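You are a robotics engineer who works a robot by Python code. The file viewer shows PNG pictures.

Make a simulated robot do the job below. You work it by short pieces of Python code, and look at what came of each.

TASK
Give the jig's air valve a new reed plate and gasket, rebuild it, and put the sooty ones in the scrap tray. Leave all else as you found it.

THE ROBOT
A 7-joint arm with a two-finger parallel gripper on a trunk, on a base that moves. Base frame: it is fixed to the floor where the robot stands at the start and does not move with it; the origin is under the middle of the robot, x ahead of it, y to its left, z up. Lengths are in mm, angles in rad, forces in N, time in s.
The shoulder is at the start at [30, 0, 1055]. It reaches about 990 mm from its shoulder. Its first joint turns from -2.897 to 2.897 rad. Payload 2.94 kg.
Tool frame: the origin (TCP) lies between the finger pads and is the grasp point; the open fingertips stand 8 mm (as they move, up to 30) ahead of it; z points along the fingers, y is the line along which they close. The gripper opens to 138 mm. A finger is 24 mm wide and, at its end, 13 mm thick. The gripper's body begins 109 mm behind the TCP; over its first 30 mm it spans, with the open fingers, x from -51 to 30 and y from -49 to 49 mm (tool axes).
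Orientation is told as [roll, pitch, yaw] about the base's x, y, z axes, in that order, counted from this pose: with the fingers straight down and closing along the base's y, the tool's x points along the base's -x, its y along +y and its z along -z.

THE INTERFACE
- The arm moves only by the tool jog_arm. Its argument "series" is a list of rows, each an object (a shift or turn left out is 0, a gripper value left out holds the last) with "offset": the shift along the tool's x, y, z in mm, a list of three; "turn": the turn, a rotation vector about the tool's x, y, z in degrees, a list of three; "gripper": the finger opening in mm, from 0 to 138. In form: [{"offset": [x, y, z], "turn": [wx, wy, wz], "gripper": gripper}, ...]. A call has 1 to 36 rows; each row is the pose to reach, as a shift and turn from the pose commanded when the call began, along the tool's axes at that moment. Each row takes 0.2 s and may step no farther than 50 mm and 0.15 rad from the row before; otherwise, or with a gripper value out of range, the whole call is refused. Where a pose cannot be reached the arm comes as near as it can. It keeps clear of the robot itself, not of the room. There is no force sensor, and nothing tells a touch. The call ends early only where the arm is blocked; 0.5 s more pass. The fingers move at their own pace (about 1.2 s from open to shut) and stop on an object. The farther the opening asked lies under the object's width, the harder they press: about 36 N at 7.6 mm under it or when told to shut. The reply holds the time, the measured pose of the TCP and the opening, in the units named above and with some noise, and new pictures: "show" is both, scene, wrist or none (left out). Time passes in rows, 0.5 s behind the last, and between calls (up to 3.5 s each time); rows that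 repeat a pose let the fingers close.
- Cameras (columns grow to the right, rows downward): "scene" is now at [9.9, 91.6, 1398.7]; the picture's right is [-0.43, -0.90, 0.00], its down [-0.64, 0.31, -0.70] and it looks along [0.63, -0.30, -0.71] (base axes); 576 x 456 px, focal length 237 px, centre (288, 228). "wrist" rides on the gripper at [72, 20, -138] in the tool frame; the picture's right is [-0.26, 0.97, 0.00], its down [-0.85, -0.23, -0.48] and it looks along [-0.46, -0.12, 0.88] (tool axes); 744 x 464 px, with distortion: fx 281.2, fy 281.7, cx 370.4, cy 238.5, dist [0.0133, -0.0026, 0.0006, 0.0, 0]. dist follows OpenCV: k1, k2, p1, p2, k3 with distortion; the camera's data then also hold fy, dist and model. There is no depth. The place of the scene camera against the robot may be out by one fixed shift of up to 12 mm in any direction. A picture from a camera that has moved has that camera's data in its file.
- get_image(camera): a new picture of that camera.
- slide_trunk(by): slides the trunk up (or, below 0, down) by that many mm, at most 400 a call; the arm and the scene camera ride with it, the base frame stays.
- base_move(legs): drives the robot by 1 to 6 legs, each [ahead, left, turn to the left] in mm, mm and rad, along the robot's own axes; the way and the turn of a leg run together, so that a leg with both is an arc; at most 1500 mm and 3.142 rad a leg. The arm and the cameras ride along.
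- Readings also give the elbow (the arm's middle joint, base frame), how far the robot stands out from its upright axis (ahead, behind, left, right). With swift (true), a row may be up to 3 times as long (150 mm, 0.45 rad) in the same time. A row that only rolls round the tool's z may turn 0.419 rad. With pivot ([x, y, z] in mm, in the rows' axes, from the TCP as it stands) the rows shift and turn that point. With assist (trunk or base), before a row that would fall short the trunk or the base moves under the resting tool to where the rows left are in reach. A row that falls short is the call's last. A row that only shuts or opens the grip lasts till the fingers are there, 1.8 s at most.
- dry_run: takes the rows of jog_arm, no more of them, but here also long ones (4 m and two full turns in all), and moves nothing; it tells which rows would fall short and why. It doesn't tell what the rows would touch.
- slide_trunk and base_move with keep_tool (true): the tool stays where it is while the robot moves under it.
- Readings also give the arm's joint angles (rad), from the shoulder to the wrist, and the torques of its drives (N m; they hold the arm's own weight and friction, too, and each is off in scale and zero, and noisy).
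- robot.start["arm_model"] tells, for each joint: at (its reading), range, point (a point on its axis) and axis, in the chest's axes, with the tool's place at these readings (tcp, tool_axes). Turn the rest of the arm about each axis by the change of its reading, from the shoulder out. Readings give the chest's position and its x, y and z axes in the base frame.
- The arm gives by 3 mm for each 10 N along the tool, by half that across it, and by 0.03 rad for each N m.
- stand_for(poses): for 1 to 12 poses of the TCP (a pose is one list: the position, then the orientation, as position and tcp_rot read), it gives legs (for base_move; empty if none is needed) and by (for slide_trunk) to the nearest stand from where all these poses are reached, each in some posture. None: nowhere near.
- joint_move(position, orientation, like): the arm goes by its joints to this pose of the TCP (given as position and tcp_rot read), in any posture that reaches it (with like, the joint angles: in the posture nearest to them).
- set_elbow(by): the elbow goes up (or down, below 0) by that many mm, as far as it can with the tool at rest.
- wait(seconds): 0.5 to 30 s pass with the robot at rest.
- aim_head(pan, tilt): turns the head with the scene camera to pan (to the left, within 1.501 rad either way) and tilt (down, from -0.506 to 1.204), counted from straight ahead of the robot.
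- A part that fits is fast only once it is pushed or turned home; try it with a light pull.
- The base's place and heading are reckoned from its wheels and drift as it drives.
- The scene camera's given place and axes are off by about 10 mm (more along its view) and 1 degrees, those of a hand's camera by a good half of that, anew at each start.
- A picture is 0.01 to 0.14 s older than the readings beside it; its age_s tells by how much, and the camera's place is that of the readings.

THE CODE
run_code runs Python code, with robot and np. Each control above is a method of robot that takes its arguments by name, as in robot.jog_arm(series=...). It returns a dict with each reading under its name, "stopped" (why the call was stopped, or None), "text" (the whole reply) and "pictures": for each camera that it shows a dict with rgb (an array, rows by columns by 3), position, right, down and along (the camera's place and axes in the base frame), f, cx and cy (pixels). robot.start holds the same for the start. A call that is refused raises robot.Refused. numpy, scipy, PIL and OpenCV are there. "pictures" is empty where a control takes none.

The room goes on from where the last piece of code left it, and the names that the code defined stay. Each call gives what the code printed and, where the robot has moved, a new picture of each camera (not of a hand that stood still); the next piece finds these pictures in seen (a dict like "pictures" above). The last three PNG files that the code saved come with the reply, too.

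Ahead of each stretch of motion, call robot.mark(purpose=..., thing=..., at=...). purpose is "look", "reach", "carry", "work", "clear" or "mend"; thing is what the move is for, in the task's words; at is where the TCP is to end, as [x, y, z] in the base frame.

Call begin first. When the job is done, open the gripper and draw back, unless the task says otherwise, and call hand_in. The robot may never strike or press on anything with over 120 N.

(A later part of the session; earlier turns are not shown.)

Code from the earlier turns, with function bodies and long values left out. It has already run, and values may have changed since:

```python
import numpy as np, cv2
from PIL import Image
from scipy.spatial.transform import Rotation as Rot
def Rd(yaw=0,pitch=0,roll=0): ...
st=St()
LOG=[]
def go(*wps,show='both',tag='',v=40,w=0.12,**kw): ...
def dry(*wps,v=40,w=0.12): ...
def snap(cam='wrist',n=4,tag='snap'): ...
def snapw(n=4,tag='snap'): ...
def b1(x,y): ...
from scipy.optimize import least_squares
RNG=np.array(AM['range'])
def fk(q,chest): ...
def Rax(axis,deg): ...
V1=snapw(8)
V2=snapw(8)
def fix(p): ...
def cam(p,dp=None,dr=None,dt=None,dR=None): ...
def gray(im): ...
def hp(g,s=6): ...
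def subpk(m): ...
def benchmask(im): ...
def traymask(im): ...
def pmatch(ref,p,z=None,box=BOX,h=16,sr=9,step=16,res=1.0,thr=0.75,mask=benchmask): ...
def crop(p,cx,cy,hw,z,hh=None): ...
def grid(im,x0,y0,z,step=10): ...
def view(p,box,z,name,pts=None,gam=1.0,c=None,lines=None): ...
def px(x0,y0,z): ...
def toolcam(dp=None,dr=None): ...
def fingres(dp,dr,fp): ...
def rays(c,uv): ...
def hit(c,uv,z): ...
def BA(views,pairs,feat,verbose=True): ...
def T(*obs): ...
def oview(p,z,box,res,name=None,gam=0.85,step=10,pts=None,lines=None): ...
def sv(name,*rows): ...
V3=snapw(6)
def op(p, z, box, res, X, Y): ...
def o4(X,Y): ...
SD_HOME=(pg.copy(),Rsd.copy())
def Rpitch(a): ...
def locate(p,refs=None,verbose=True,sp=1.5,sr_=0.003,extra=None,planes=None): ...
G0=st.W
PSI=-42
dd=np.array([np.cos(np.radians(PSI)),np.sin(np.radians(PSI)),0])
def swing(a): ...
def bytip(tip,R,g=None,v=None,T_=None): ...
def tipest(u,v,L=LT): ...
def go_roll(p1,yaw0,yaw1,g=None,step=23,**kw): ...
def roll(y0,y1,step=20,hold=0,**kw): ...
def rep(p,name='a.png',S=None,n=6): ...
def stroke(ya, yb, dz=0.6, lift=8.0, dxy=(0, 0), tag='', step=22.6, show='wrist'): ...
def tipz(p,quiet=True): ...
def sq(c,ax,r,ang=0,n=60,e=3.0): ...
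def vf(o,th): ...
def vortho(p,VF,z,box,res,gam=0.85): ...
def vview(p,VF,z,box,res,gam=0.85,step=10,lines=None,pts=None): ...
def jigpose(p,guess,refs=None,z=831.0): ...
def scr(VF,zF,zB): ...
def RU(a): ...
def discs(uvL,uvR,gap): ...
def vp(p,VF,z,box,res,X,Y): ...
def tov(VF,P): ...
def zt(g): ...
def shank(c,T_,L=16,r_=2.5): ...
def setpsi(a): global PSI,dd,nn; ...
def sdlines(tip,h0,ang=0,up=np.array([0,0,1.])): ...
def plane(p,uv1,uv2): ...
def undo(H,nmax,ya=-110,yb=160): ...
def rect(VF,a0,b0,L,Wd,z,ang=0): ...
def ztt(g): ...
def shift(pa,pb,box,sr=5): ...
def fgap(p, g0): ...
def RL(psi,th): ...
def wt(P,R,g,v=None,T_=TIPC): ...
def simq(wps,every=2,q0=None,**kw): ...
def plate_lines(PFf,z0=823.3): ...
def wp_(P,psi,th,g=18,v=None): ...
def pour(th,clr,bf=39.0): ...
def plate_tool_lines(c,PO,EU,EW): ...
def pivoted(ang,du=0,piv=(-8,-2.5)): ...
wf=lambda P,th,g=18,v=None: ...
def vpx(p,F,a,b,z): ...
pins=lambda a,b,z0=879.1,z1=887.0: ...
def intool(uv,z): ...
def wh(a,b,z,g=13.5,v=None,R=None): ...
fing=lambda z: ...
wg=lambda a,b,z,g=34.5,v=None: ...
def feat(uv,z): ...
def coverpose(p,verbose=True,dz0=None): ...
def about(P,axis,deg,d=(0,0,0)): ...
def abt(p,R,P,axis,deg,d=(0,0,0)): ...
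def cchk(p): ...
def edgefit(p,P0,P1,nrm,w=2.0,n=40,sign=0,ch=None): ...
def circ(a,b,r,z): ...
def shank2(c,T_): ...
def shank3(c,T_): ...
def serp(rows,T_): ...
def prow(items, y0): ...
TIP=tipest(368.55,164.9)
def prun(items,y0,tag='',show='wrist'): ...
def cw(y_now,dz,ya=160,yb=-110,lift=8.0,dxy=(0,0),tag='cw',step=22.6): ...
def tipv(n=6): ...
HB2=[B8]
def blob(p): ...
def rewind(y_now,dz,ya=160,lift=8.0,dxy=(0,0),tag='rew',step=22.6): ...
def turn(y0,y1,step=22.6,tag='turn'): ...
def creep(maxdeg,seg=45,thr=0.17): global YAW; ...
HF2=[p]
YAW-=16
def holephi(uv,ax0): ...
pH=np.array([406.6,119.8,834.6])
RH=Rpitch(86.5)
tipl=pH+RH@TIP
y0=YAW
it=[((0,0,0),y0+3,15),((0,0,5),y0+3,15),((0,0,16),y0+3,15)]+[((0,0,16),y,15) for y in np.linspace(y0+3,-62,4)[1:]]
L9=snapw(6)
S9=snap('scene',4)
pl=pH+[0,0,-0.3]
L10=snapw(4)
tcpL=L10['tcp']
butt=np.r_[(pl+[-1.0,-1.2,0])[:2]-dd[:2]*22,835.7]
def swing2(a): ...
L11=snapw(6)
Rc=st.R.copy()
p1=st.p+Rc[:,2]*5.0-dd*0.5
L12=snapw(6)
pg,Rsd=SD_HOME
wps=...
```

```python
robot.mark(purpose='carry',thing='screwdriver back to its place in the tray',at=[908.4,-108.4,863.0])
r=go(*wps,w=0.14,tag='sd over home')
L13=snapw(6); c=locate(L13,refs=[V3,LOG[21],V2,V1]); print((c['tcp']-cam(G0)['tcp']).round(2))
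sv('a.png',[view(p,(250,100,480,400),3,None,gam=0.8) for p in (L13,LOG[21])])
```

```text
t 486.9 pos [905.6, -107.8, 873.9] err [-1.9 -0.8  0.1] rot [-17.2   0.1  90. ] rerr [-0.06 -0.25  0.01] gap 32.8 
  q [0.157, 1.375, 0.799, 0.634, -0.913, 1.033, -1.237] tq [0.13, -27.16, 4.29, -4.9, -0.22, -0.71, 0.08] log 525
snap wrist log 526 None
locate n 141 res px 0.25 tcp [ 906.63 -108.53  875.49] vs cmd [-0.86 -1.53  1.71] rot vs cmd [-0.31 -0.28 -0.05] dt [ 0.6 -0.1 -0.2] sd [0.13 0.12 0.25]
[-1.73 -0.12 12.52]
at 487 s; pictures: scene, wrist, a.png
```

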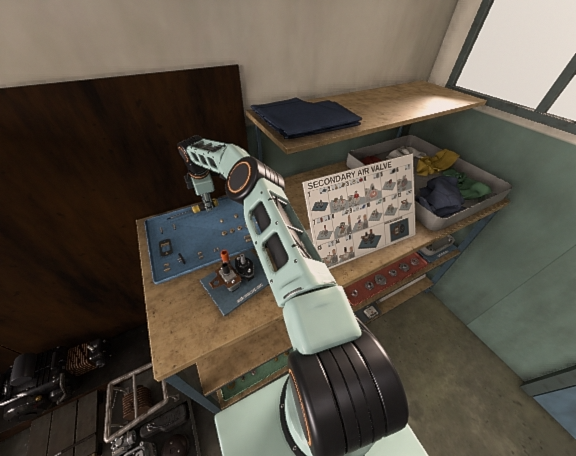

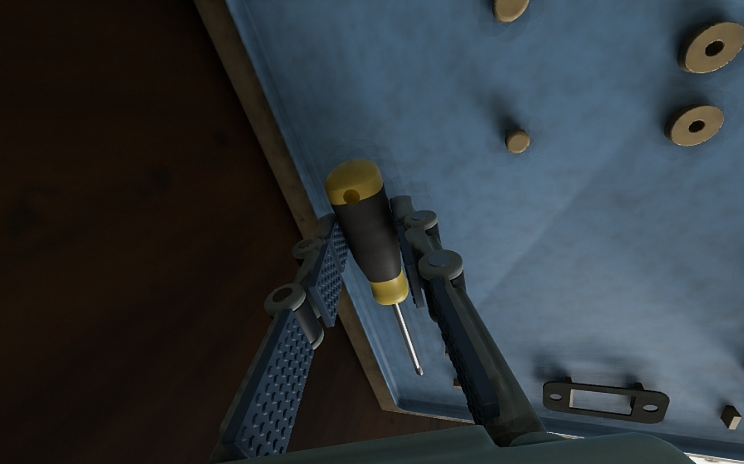

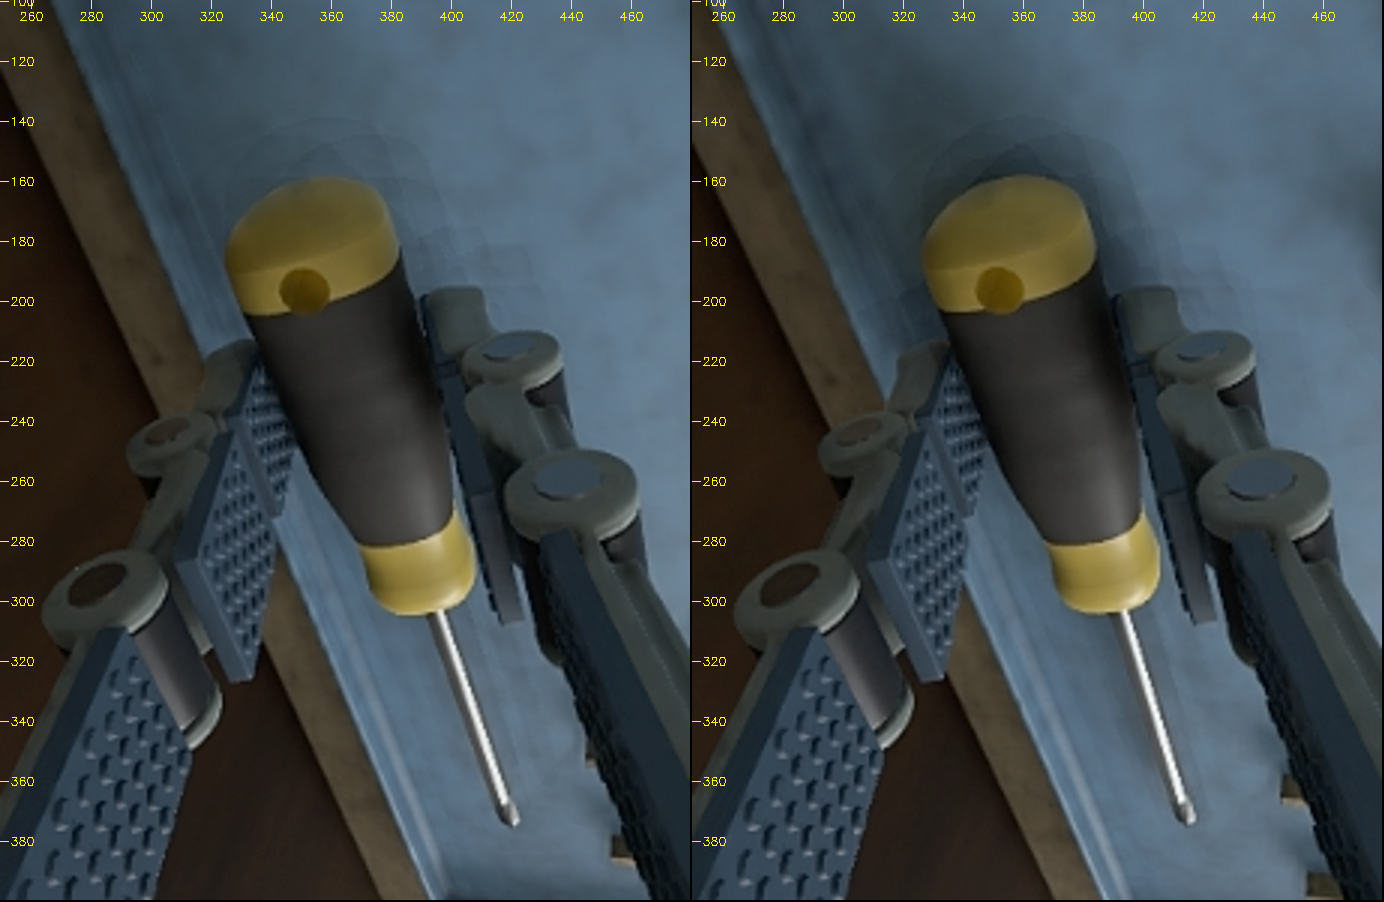

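```python
p1=st.p+[1.6,0.1,-12.9]
r=go((p1+[0,0,4],Rsd,20,9),(p1,Rsd,20,4),(p1,Rsd,20),tag='sd down',show='none')
robot.mark(purpose='clear',thing='screwdriver',at=(p1-Rsd[:,2]*48).tolist())
r=go((p1,Rsd,45),(p1-Rsd[:,2]*14,Rsd,45,14),(p1-Rsd[:,2]*46,Rsd,45,32),tag='sd released')
L14=snapw(6); c=locate(L14,refs=[V3,LOG[21],V2,V1])
sv('a.png',[oview(p,838,(880,960,-170,80),4) for p in (L14,)],[oview(p,838,(880,960,-170,80),4) for p in (V3,)])
S10=snap('scene',6)
sv('b.png',[view(S10,(230,70,530,290),3,None,c=S10)],[view(LOG[5],(200,70,500,290),3,None,c=LOG[5])])
```

```text
t 487.7 pos [907.9, -108.0, 861.9] err [-1.2 -1.1  1. ] rot [-17.2   0.   90. ] rerr [ 0.   -0.25  0.01] gap 32.8 
  q [0.148, 1.403, 0.794, 0.609, -0.911, 1.025, -1.246] tq [0.04, -26.23, 4.47, -4.98, -0.18, -0.6, -0.01] log 526
t 489.3 pos [894.2, -108.7, 905.7] err [-1.4 -1.8  0.8] rot [-17.1   0.   90. ] rerr [ 0.   -0.13  0.01] gap 44.7 
  q [0.201, 1.279, 0.792, 0.763, -0.894, 1.028, -1.196] tq [0.65, -26.01, 4.88, -5.02, -0.19, -0.6, 0.02] log 528
snap wrist log 529 None
locate n 227 res px 0.16 tcp [ 895.54 -109.66  906.53] vs cmd [-0.1  -2.76  1.66] rot vs cmd [-0.06 -0.43 -0.14] dt [ 1.1  0.1 -0.5] sd [0.23 0.15 0.29]
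snap scene log 530 None
at 489 s; pictures: scene, wrist, a.png, b.png
```

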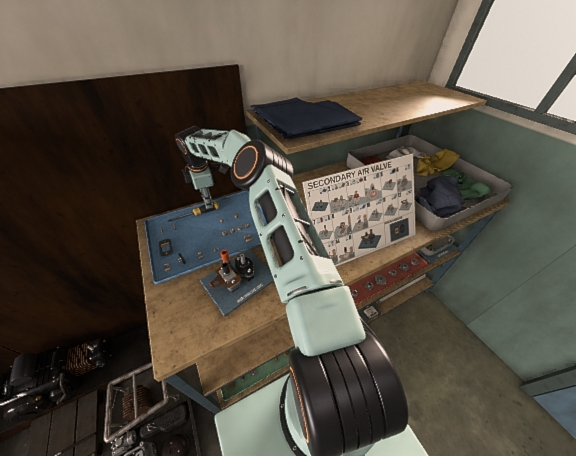

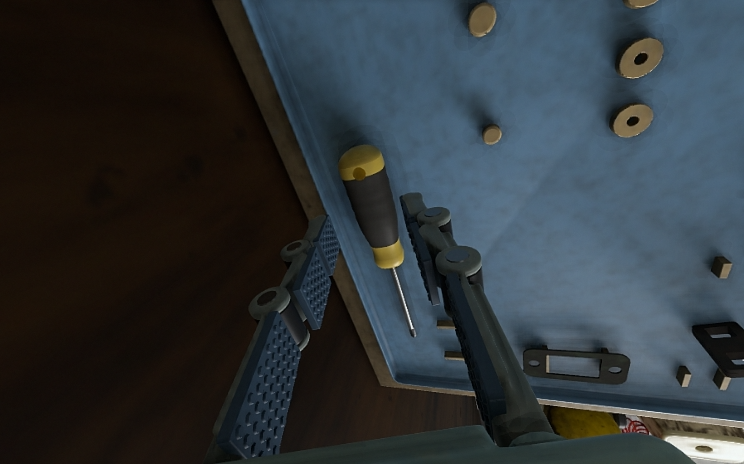

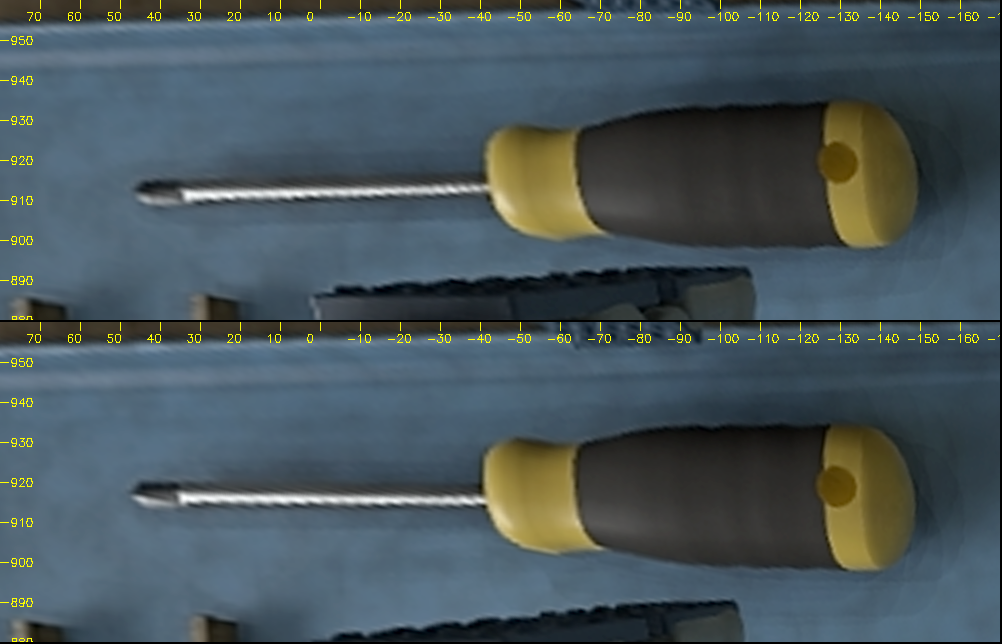

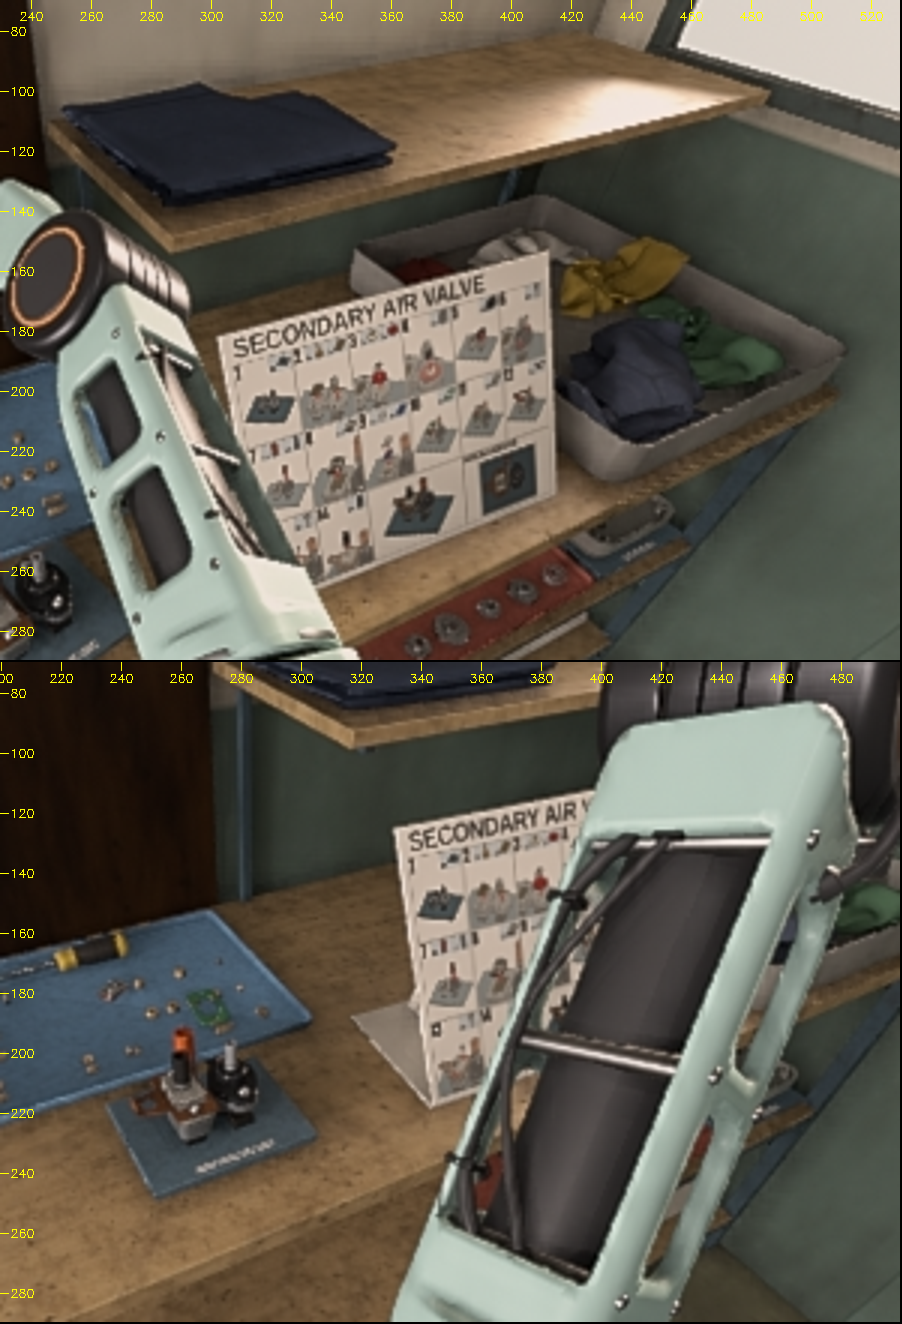

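```python
def tri2(*obs):
    A=np.zeros((3,3));b=np.zeros(3);L=[]
    for p,uv in obs:
        c=cam(p) if 'dist' in p else p
        if 'dist' in p: o=c['position'];d=rays(c,[uv])[0]
        else:
            o=np.array(c['position']);d=np.array(c['along'])+np.array(c['right'])*(uv[0]-c['cx'])/c['f']+np.array(c['down'])*(uv[1]-c['cy'])/c['f']
        d=d/np.linalg.norm(d);M=np.eye(3)-np.outer(d,d);A+=M;b+=M@o;L.append((o,M))
    P=np.linalg.solve(A,b);return P.round(0),[round(float(np.linalg.norm(M@(P-o))),1) for o,M in L]
S0=LOG[5]
print('shelf FL top',tri2((S10,(287.2,149.5)),(S0,(317.8,93.8))))
print('shelf FL bot',tri2((S10,(287.2,153.2)),(S0,(317.8,97.8))))
print('sheet TL',tri2((S10,(302.5,181.8)),(S0,(330.8,125.2))))
print('tray back right',tri2((S10,(249.5,190)),(S0,(271,153))))
sv('a.png',[view(HB2[2],(380,230,744,464),3,None,gam=0.8)],[view(HF2[-3],(0,130,364,464),3,None,gam=0.8)])
Image.fromarray(LOG[9]['rgb']).resize((1488,928),Image.BICUBIC).save('b.png')
print(st.last['text'])
```

```text
shelf FL top (array([ 687., -336., 1168.]), [0.9, 0.9])
shelf FL bot (array([ 684., -335., 1158.]), [0.5, 0.5])
sheet TL (array([ 620., -353., 1095.]), [2.3, 2.3])
tray back right (array([ 981., -287.,  845.]), [0.2, 0.2])
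t: 489.3
position: [894.2, -108.7, 905.7]
tcp_rot: [-0.299, 0.0, 1.571]
finger_gap: 44.7
joint angles: [0.201, 1.279, 0.792, 0.763, -0.894, 1.028, -1.196]
joint torques: [0.65, -26.01, 4.88, -5.02, -0.19, -0.6, 0.02]
elbow: [479.9, -198.5, 1233.8]
joints allow a turn about the tool's z of: [4.538, -1.745]
trunk travel left (down, up): [-375.0, 79.0]
robot x, y, heading: [101.8, -150.9, -0.005]
stands out: [836.0, 283.0, 283.0, 283.0]
chest position: [101.2, -152.5, 1153.1]
chest axes: [[1.0, -0.0018, -0.0003], [0.0018, 1.0, 0.0], [0.0003, 0.0, 1.0]]
head pan, tilt: [-0.45, 0.796]
at 489 s; pictures: a.png, b.png
```

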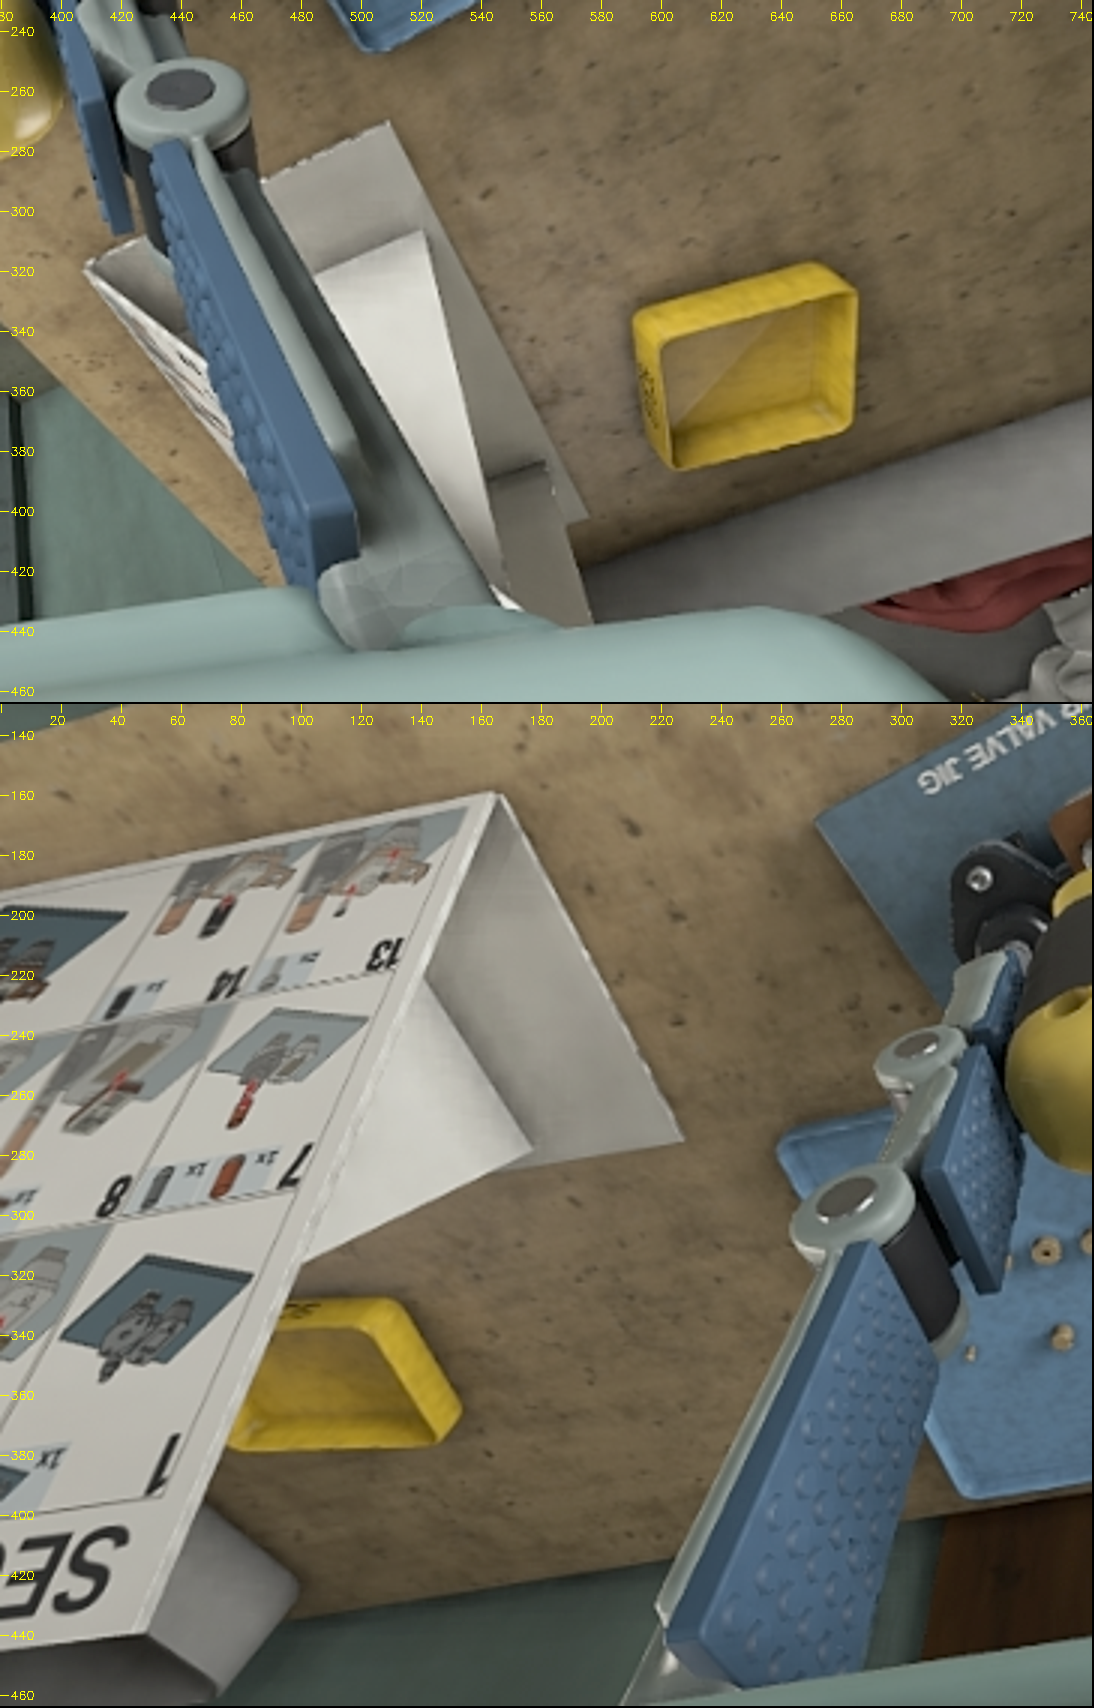

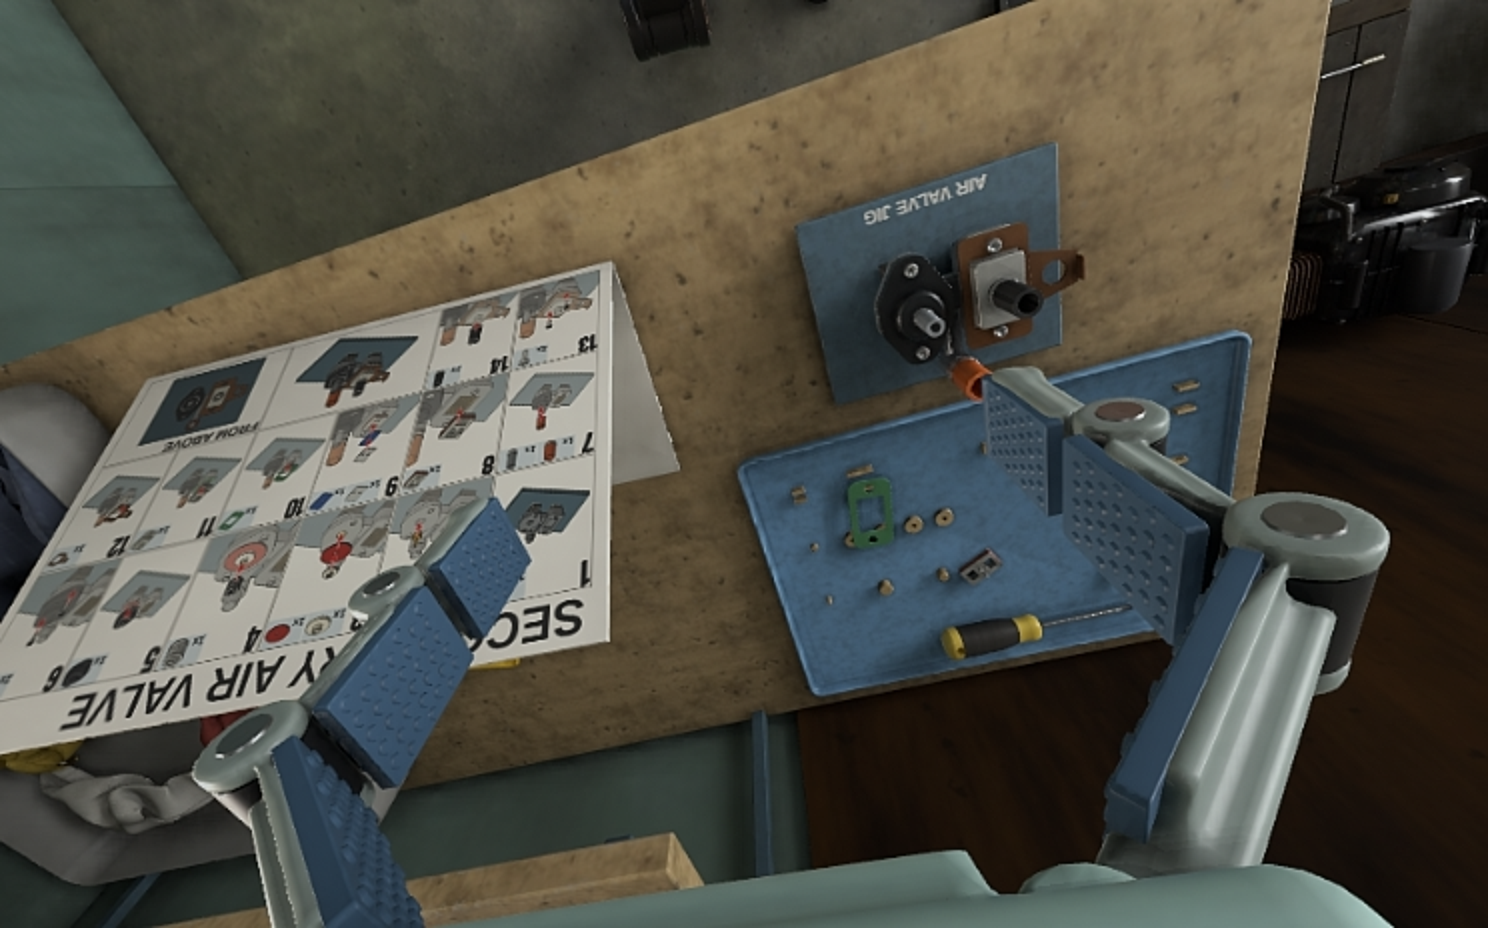

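```python
chest=np.array([101.2,-152.5,1153.1])
def sproj(c,P):
    P=np.atleast_2d(P)-np.array(c['position']); z=P@np.array(c['along'])
    return np.stack([c['cx']+c['f']*(P@np.array(c['right']))/z,c['cy']+c['f']*(P@np.array(c['down']))/z],1),z
def skel(c,q,box,z):
    P,R,pts=fk(np.array(q),chest); im=Image.fromarray(c['rgb']).crop(box); im=np.array(im.resize((im.width*z,im.height*z),Image.BICUBIC))
    def circ3(C,r):
        v=C-np.array(c['position']); d=np.linalg.norm(v); v/=d; a=np.cross(v,[0,0,1.]); a/=np.linalg.norm(a); b=np.cross(v,a)
        return np.array([C+r*(np.cos(t)*a+np.sin(t)*b) for t in np.linspace(0,2*np.pi,50)])
    def dr(L,col):
        uv=sproj(c,L)[0]; cv2.polylines(im,[np.round((uv+.5-box[:2])*z).astype(np.int32)],False,col,1,cv2.LINE_AA)
    dr(np.array([pts[1],pts[3],pts[5],P]),(255,0,0))
    for C,r in ((pts[3],75),(pts[5],60),(0.5*(pts[3]+pts[5]),50),(P-R[:,2]*190,45)): dr(circ3(C,r),(255,255,0))
    return im
sv('a.png',[skel(S10,st.last['joint angles'],(150,110,340,260),5)],[skel(LOG[519],[-0.417, 0.738, 0.417, 1.913, -0.394, 0.845, 1.812],(10,30,250,380),3)])
print(LOG[519]['cam'],LOG[519]['tag'])
sv('b.png',[view(HB2[2],(560,290,744,450),5,None,gam=0.8),view(HF2[5],(590,270,744,420),5,None,gam=0.8)],[view(HF2[-3],(30,300,200,440),5,None,gam=0.8),view(HB2[6],(110,330,280,450),5,None,gam=0.8)])
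```

```text
scene swingback
at 489 s; pictures: a.png, b.png
```

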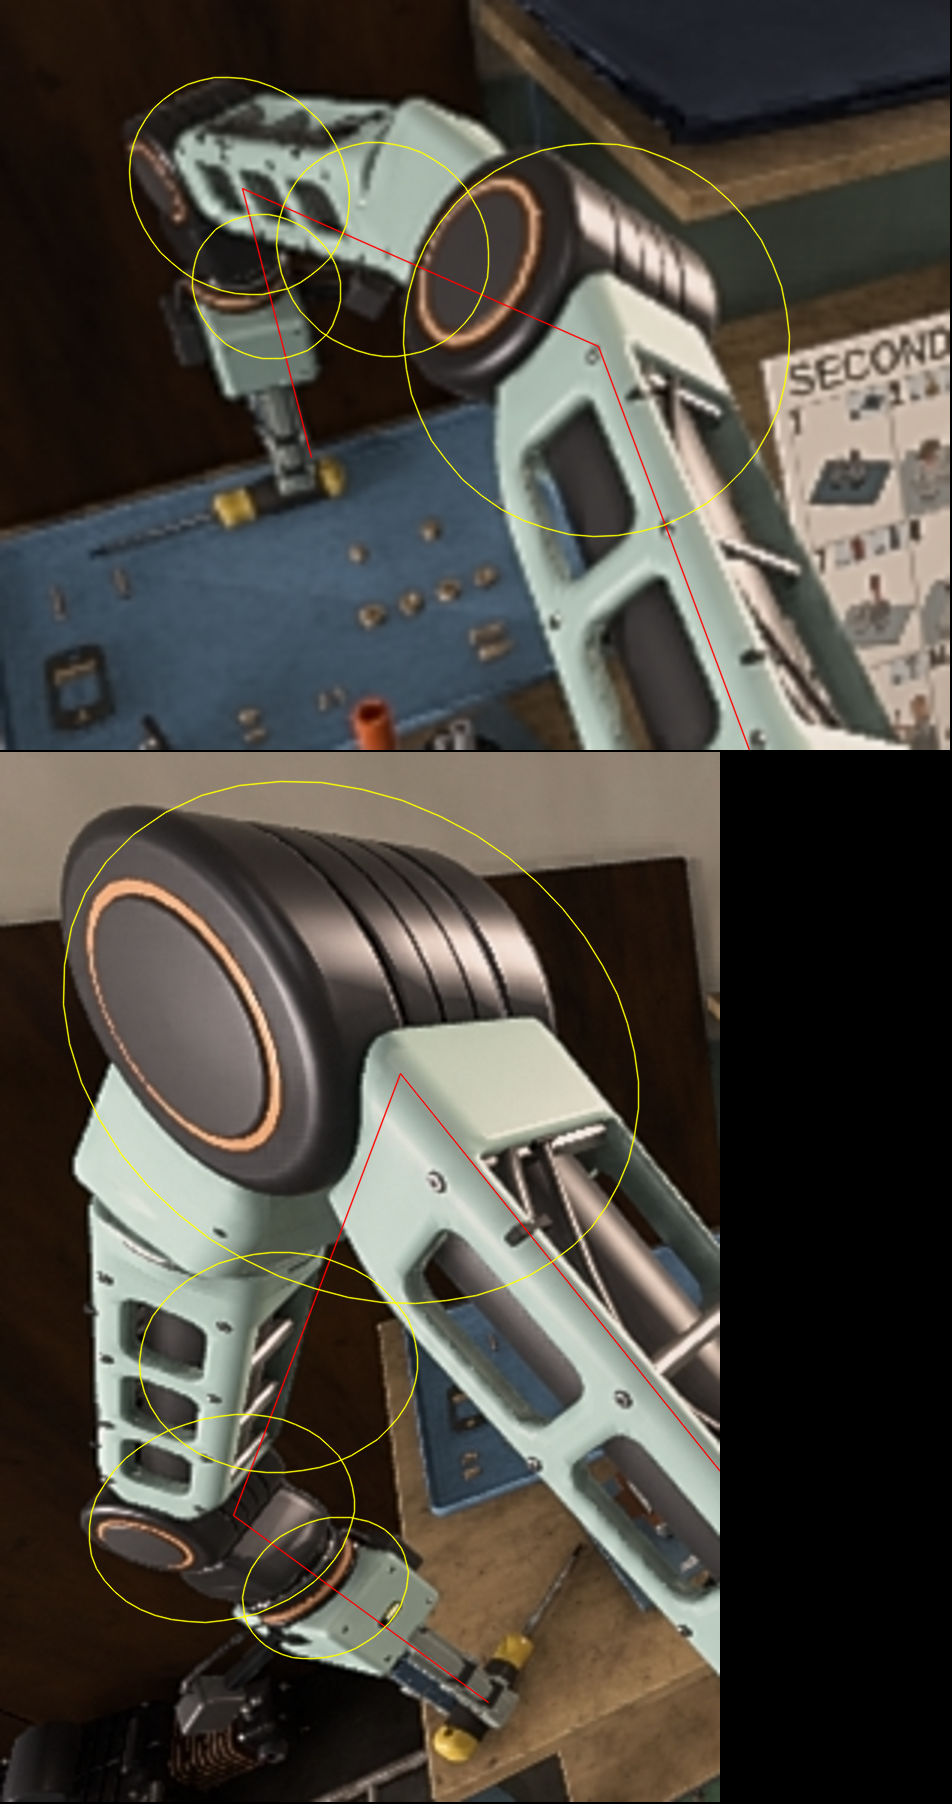

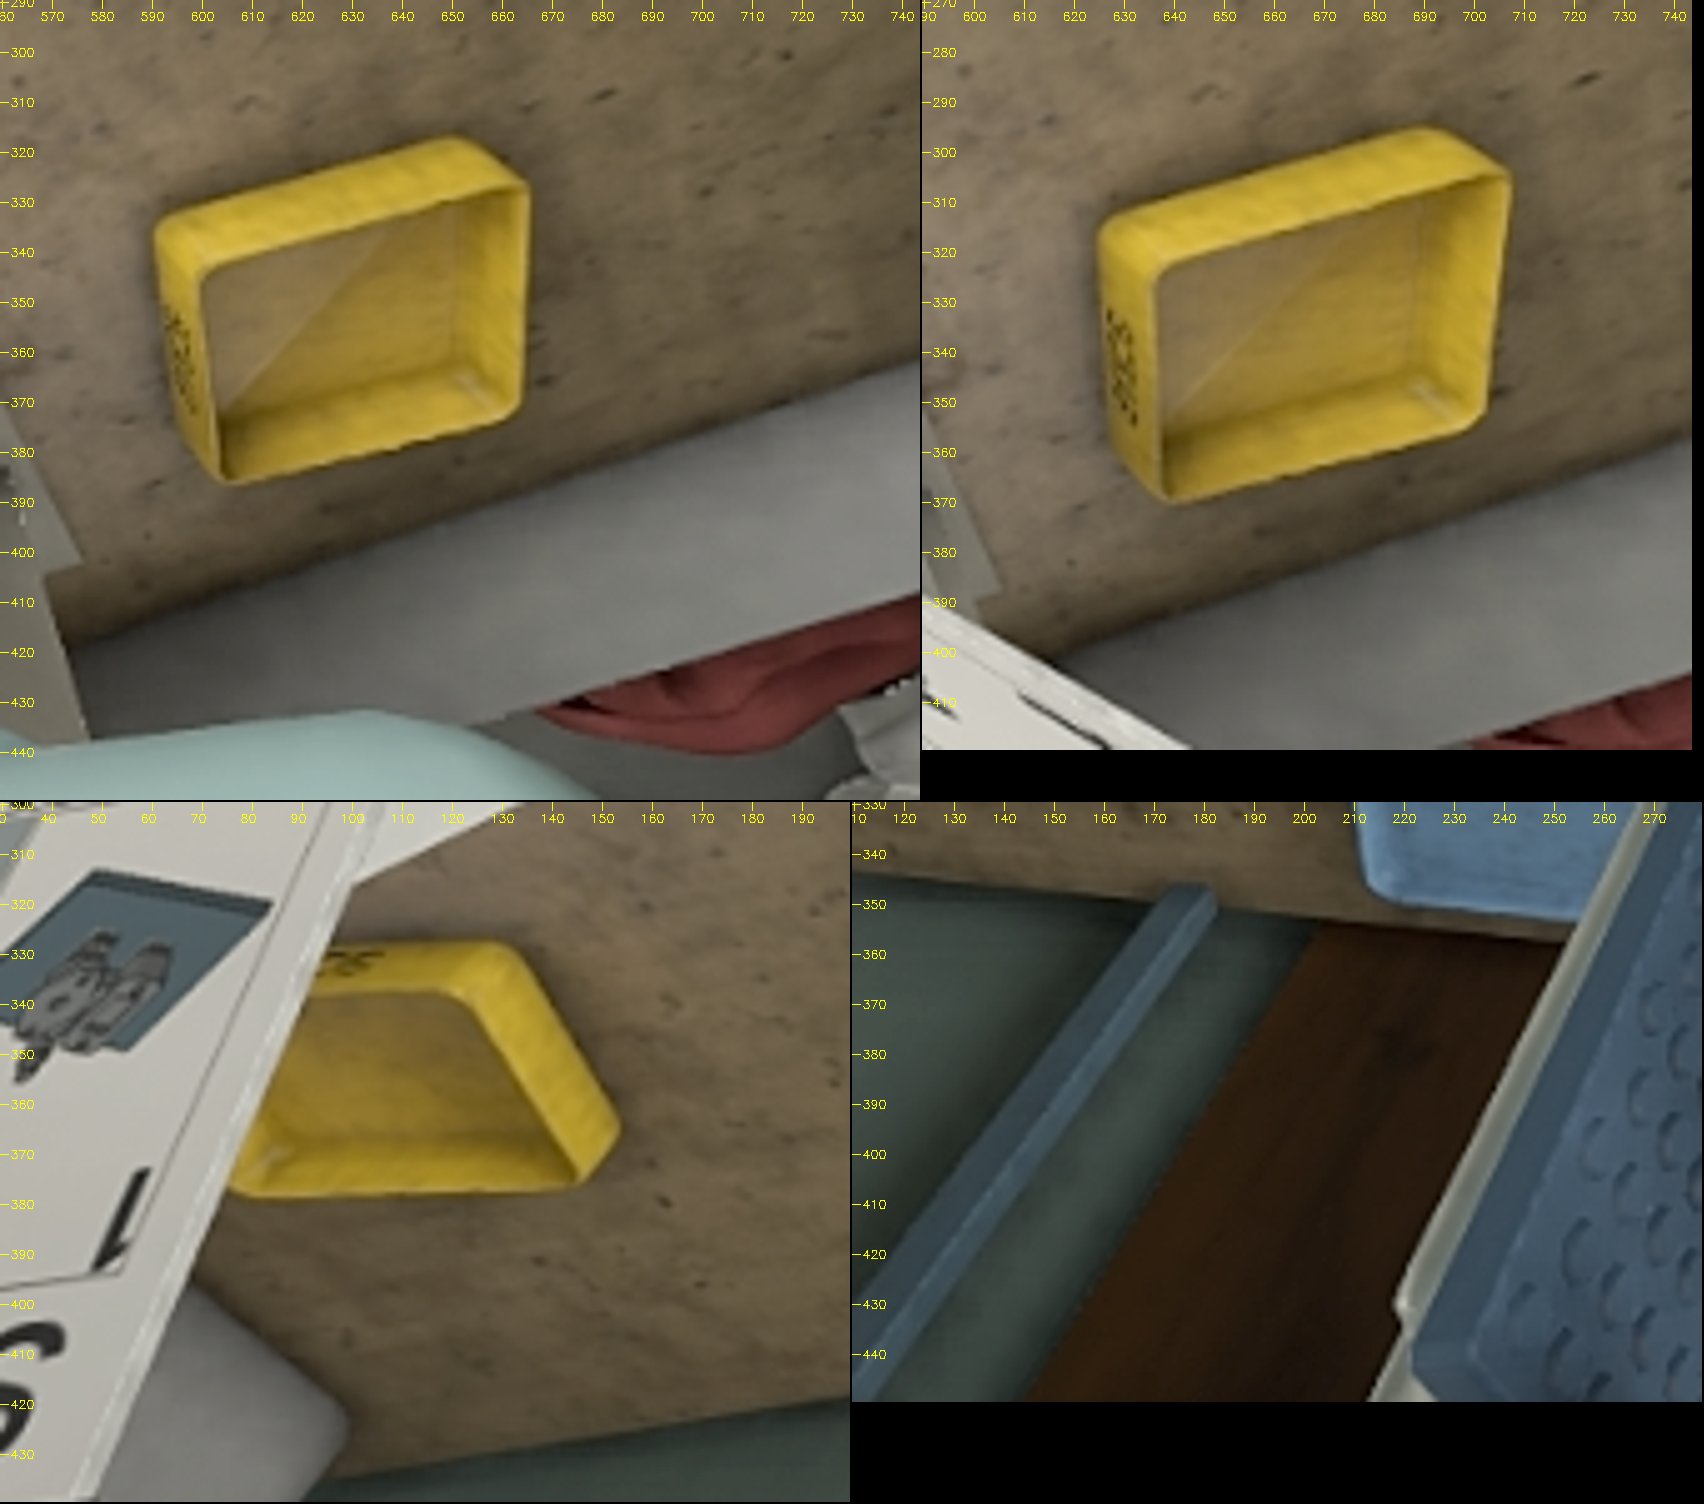

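```python
A_,B_,C_=HB2[2],HF2[5],HF2[-3]
print([tov(vf((0,0),0),cam(p)['position']).round(0) for p in (A_,B_,C_)])
print('rim near-front',T((A_,(601,343.5)),(B_,(637.5,323)),(C_,(122.5,338))))
print('rim near-back',T((A_,(664.3,327)),(B_,(706,305)),(C_,(145,375.5))))
print('rim far-back',T((A_,(662.3,372.3)),(B_,(700.8,353.3)),(C_,(78,378))))
for p,uvs in ((A_,[(592.3,334),(651,317.3)]),(B_,[(626.8,314),(691.5,295.5)]),(C_,[(130,328.5),(153.2,364.5)])):
    print('bottom',hit(cam(p),uvs,819.2).round(0))
for zr in (852,856):
    print('rim',zr,hit(cam(A_),[(601,343.5),(664.3,327),(662.3,372.3),(604.5,385.5)],zr).round(0).tolist())
print('base plate',hit(cam(A_),[(509.5,270),(575.5,402)],821).round(0), 'prop foot',hit(cam(A_),[(521,306)],821).round(0),hit(cam(C_),[(177.5,279),(227.5,275.5),(166,159.5)],821).round(0))
print('bin foot',hit(cam(A_),[(574,419),(743,362)],819.2).round(0))
W9=LOG[9]
print('sheet TL',tri2((C_,(49,439.5)),(W9,(304.2,320.2))),tri2((C_,(49,439.5)),(W9,(304.2,320.2)),(S10,(302.5,181.8))))
print('shelf',tri2((W9,(335.5,417)),(S10,(287.2,153.2)),(S0,(317.8,97.8))),tri2((W9,(335.5,417)),(S10,(287.2,153.2))))
view(W9,(180,340,440,464),5,'a.png',gam=0.8);
sv('b.png',[view(S10,(235,100,335,200),8,None,c=S10,gam=0.7),view(S0,(265,60,365,160),8,None,c=S0,gam=0.7)])
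```

```text
[array([ 606.,  -14., 1203.]), array([ 548.,  -30., 1202.]), array([ 427.,  -75., 1201.])]
rim near-front (array([ 715.6, -587.5,  844.6]), [0.7, 0.1, 0.8])
rim near-back (array([ 815.7, -609. ,  843.9]), [0.4, 0.6, 0.7])
rim far-back (array([ 793.1, -737.1,  843.9]), [0.9, 1.0, 0.3])
bottom [[ 717. -594.  819.]
 [ 815. -610.  819.]]
bottom [[ 717. -593.  819.]
 [ 816. -612.  819.]]
bottom [[ 717. -594.  819.]
 [ 815. -609.  819.]]
rim 852 [[714.0, -577.0, 852.0], [811.0, -596.0, 852.0], [789.0, -722.0, 852.0], [690.0, -702.0, 852.0]]
rim 856 [[712.0, -570.0, 856.0], [809.0, -589.0, 856.0], [787.0, -714.0, 856.0], [689.0, -694.0, 856.0]]
base plate [[ 644. -364.  821.]
 [ 630. -786.  821.]] prop foot [[ 632. -449.  821.]] [[ 633. -448.  821.]
 [ 644. -365.  821.]
 [ 453. -359.  821.]]
bin foot [[ 608. -854.  819.]
 [ 944. -846.  819.]]
sheet TL (array([ 604., -363., 1083.]), [0.5, 0.5]) (array([ 602., -354., 1093.]), [6.6, 7.3, 12.3])
shelf (array([ 676., -336., 1155.]), [14.3, 6.9, 7.5]) (array([ 772., -382., 1094.]), [9.9, 9.9])
at 489 s; pictures: a.png, b.png
```

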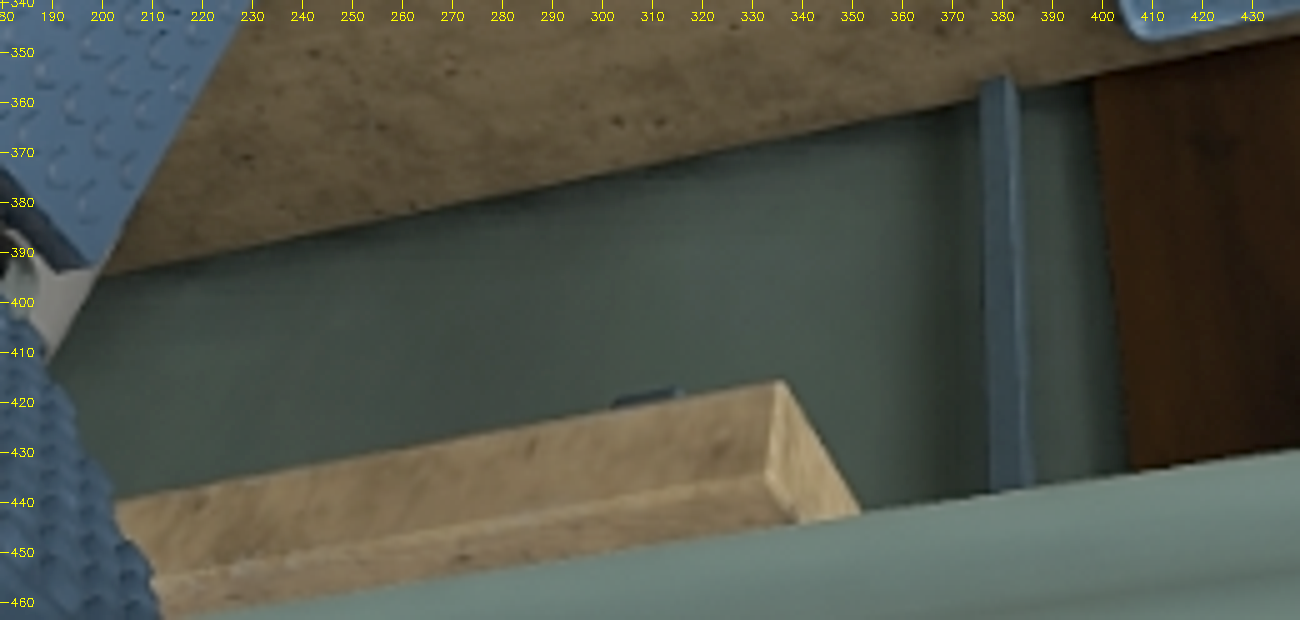

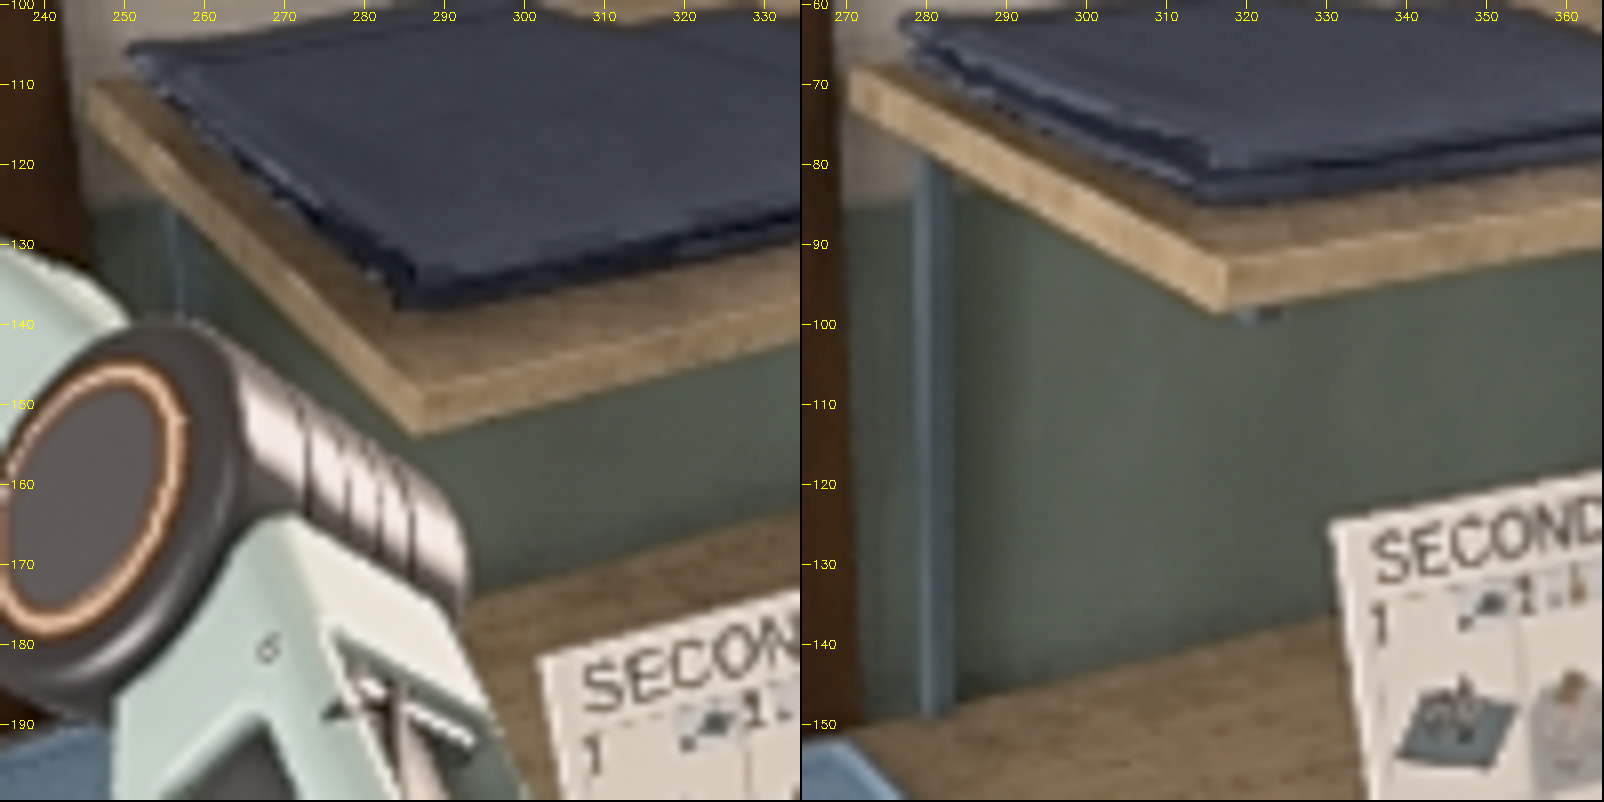

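```python
def segd(P,A,B):
    t=np.clip((P-A)@(B-A)/((B-A)@(B-A)),0,1); return np.linalg.norm(P-A-t[:,None]*(B-A),axis=1)
def boxd(P,lo,hi): return np.linalg.norm(np.maximum(np.maximum(np.array(lo)-P,P-np.array(hi)),0),axis=1)
SH0=np.array([453,-359,819.]);SH1=np.array([606,-361,1085.]);us=(SH1-SH0)/np.linalg.norm(SH1-SH0);vs=np.array([-0.03,-1,0.]);vs-=us*(vs@us);vs/=np.linalg.norm(vs);ns=np.cross(us,vs)
def sheetd(P):
    Q=np.stack([(P-SH0)@us,(P-SH0)@vs,(P-SH0)@ns],1); return boxd(Q,(0,0,-3),(np.linalg.norm(SH1-SH0),425,3))
OBS={'sheet':sheetd,'prop':lambda P:boxd(P,(500,-700,819),(634,-447,1000)),'shelf':lambda P:boxd(P,(664,-1500,1140),(1000,-340,1210)),'arm':lambda P:boxd(P,(680,-385,1118),(1000,-355,1145)),
     'bench':lambda P:boxd(P,(370,-1500,700),(1000,152,836)),'jig':lambda P:boxd(P,(480,-180,819),(610,-25,933))}
def body(q,ch):
    P,R,pts=fk(q,ch); S=[]
    a5=(pts[5]-pts[4])/np.linalg.norm(pts[5]-pts[4])
    S+=[(pts[1]+(pts[3]-pts[1])*t,62,'upper') for t in np.linspace(0.3,1,6)]+[(pts[3],76,'elbow')]
    S+=[(pts[4]+(pts[5]-pts[4])*t,55-14*t,'fore') for t in np.linspace(-0.15,1,10)]+[(pts[5],62,'wrist')]
    S+=[(P+R@np.array(o),r_,'hand') for o,r_ in (((0,0,-220),45),((-8,0,-170),58),((-10,0,-140),58),((78,22,-150),32),((0,0,-80),40))]
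    return S
def clear(q,ch,full=False):
    S=body(q,ch); C=np.array([s[0] for s in S]); rr=np.array([s[1] for s in S]); out={}
    for k,f in OBS.items():
        d=f(C)-rr; i=d.argmin(); out[k]=(int(round(d[i])),S[i][2])
    return out if full else min((v[0],k,v[1]) for k,v in out.items())
def Rhand(al,th): return Rd(90+al)@Rax([0,1,0],90-th)
print(Rhand(0,25).round(2))
def ik3(p,R,ch,q3,q0=None):
    q0=np.array([0.3,1.2,q3,0.6,1.0,1.0,-1.0]) if q0 is None else q0
    def f(q):
        P,RR,pts=fk(q,ch); return np.r_[(P-p),300*Rot.from_matrix(RR@R.T).as_rotvec(),0.2*(q-q0),60*(q[2]-q3)]
    r=least_squares(f,np.clip(q0,RNG[:,0]+.01,RNG[:,1]-.01),bounds=(RNG[:,0],RNG[:,1])); return r.x,np.linalg.norm(r.fun[:6])
Gt=np.array([760,-628,857.])
for by,zs in ((-152,1153),(-60,1153),(-60,1053),(-30,1053),(-10,1033)):
    ch=np.array([101.2,by,zs])
    for al,th in ((0,22),(6,22),(0,30),(8,30)):
        R=Rhand(al,th); p=Gt-R[:,2]*29; W=p-R[:,2]*272; o=[]
        for q3 in (-0.7,0,0.7):
            q,e=ik3(p,R,ch,q3); o.append((clear(q,ch),round(e)))
        print(by,zs,al,th,'W',W.round(0),'d',round(np.linalg.norm(W-ch-[30,0,0])),o)
```

```text
[[-0.   -1.   -0.  ]
 [-0.42  0.   -0.91]
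 [ 0.91  0.   -0.42]]
-152 1153 0 22 W [ 760. -349.  970.] d 684 [((17, 'bench', 'hand'), 0), ((5, 'sheet', 'fore'), 0), ((-38, 'sheet', 'fore'), 0)]
-152 1153 6 22 W [ 731. -350.  970.] d 658 [((17, 'bench', 'hand'), 0), ((-1, 'sheet', 'fore'), 0), ((-40, 'sheet', 'fore'), 0)]
-152 1153 0 30 W [ 760. -367. 1008.] d 680 [((24, 'arm', 'fore'), 0), ((-2, 'arm', 'fore'), 0), ((-41, 'sheet', 'fore'), 0)]
-152 1153 8 30 W [ 724. -370. 1008.] d 648 [((24, 'arm', 'fore'), 0), ((-8, 'sheet', 'fore'), 0), ((-41, 'sheet', 'fore'), 0)]
-60 1153 0 22 W [ 760. -349.  970.] d 716 [((18, 'bench', 'hand'), 2), ((18, 'bench', 'hand'), 2), ((18, 'bench', 'hand'), 2)]
-60 1153 6 22 W [ 731. -350.  970.] d 691 [((17, 'bench', 'hand'), 0), ((17, 'bench', 'hand'), 0), ((-13, 'sheet', 'fore'), 0)]
-60 1153 0 30 W [ 760. -367. 1008.] d 715 [((26, 'sheet', 'fore'), 1), ((16, 'sheet', 'fore'), 1), ((8, 'sheet', 'fore'), 1)]
-60 1153 8 30 W [ 724. -370. 1008.] d 684 [((30, 'sheet', 'fore'), 0), ((-2, 'sheet', 'fore'), 0), ((-32, 'sheet', 'fore'), 0)]
-60 1053 0 22 W [ 760. -349.  970.] d 697 [((17, 'bench', 'hand'), 0), ((17, 'bench', 'hand'), 0), ((-2, 'sheet', 'fore'), 0)]
-60 1053 6 22 W [ 731. -350.  970.] d 671 [((17, 'bench', 'hand'), 0), ((17, 'bench', 'hand'), 0), ((-18, 'sheet', 'fore'), 0)]
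-60 1053 0 30 W [ 760. -367. 1008.] d 701 [((36, 'bench', 'hand'), 0), ((15, 'sheet', 'fore'), 0), ((-12, 'sheet', 'fore'), 0)]
-60 1053 8 30 W [ 724. -370. 1008.] d 670 [((35, 'sheet', 'fore'), 0), ((0, 'sheet', 'fore'), 0), ((-33, 'sheet', 'fore'), 0)]
-30 1053 0 22 W [ 760. -349.  970.] d 710 [((17, 'bench', 'hand'), 0), ((17, 'bench', 'hand'), 0), ((17, 'bench', 'hand'), 0)]
-30 1053 6 22 W [ 731. -350.  970.] d 685 [((17, 'bench', 'hand'), 0), ((17, 'bench', 'hand'), 0), ((-6, 'sheet', 'fore'), 0)]
-30 1053 0 30 W [ 760. -367. 1008.] d 715 [((28, 'jig', 'elbow'), 1), ((27, 'sheet', 'fore'), 1), ((19, 'sheet', 'fore'), 1)]
-30 1053 8 30 W [ 724. -370. 1008.] d 685 [((36, 'bench', 'hand'), 0), ((6, 'sheet', 'fore'), 0), ((-22, 'sheet', 'fore'), 0)]
-10 1033 0 22 W [ 760. -349.  970.] d 717 [((-1, 'jig', 'elbow'), 3), ((-1, 'jig', 'elbow'), 3), ((-1, 'jig', 'elbow'), 3)]
-10 1033 6 22 W [ 731. -350.  970.] d 692 [((17, 'bench', 'hand'), 0), ((17, 'bench', 'hand'), 0), ((4, 'sheet', 'fore'), 0)]
-10 1033 0 30 W [ 760. -367. 1008.] d 724 [((18, 'jig', 'elbow'), 8), ((18, 'jig', 'elbow'), 8), ((18, 'jig', 'elbow'), 8)]
-10 1033 8 30 W [ 724. -370. 1008.] d 694 [((36, 'bench', 'hand'), 0), ((11, 'sheet', 'fore'), 0), ((-12, 'sheet', 'fore'), 0)]
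at 489 s; pictures: none, as the robot has not moved
```

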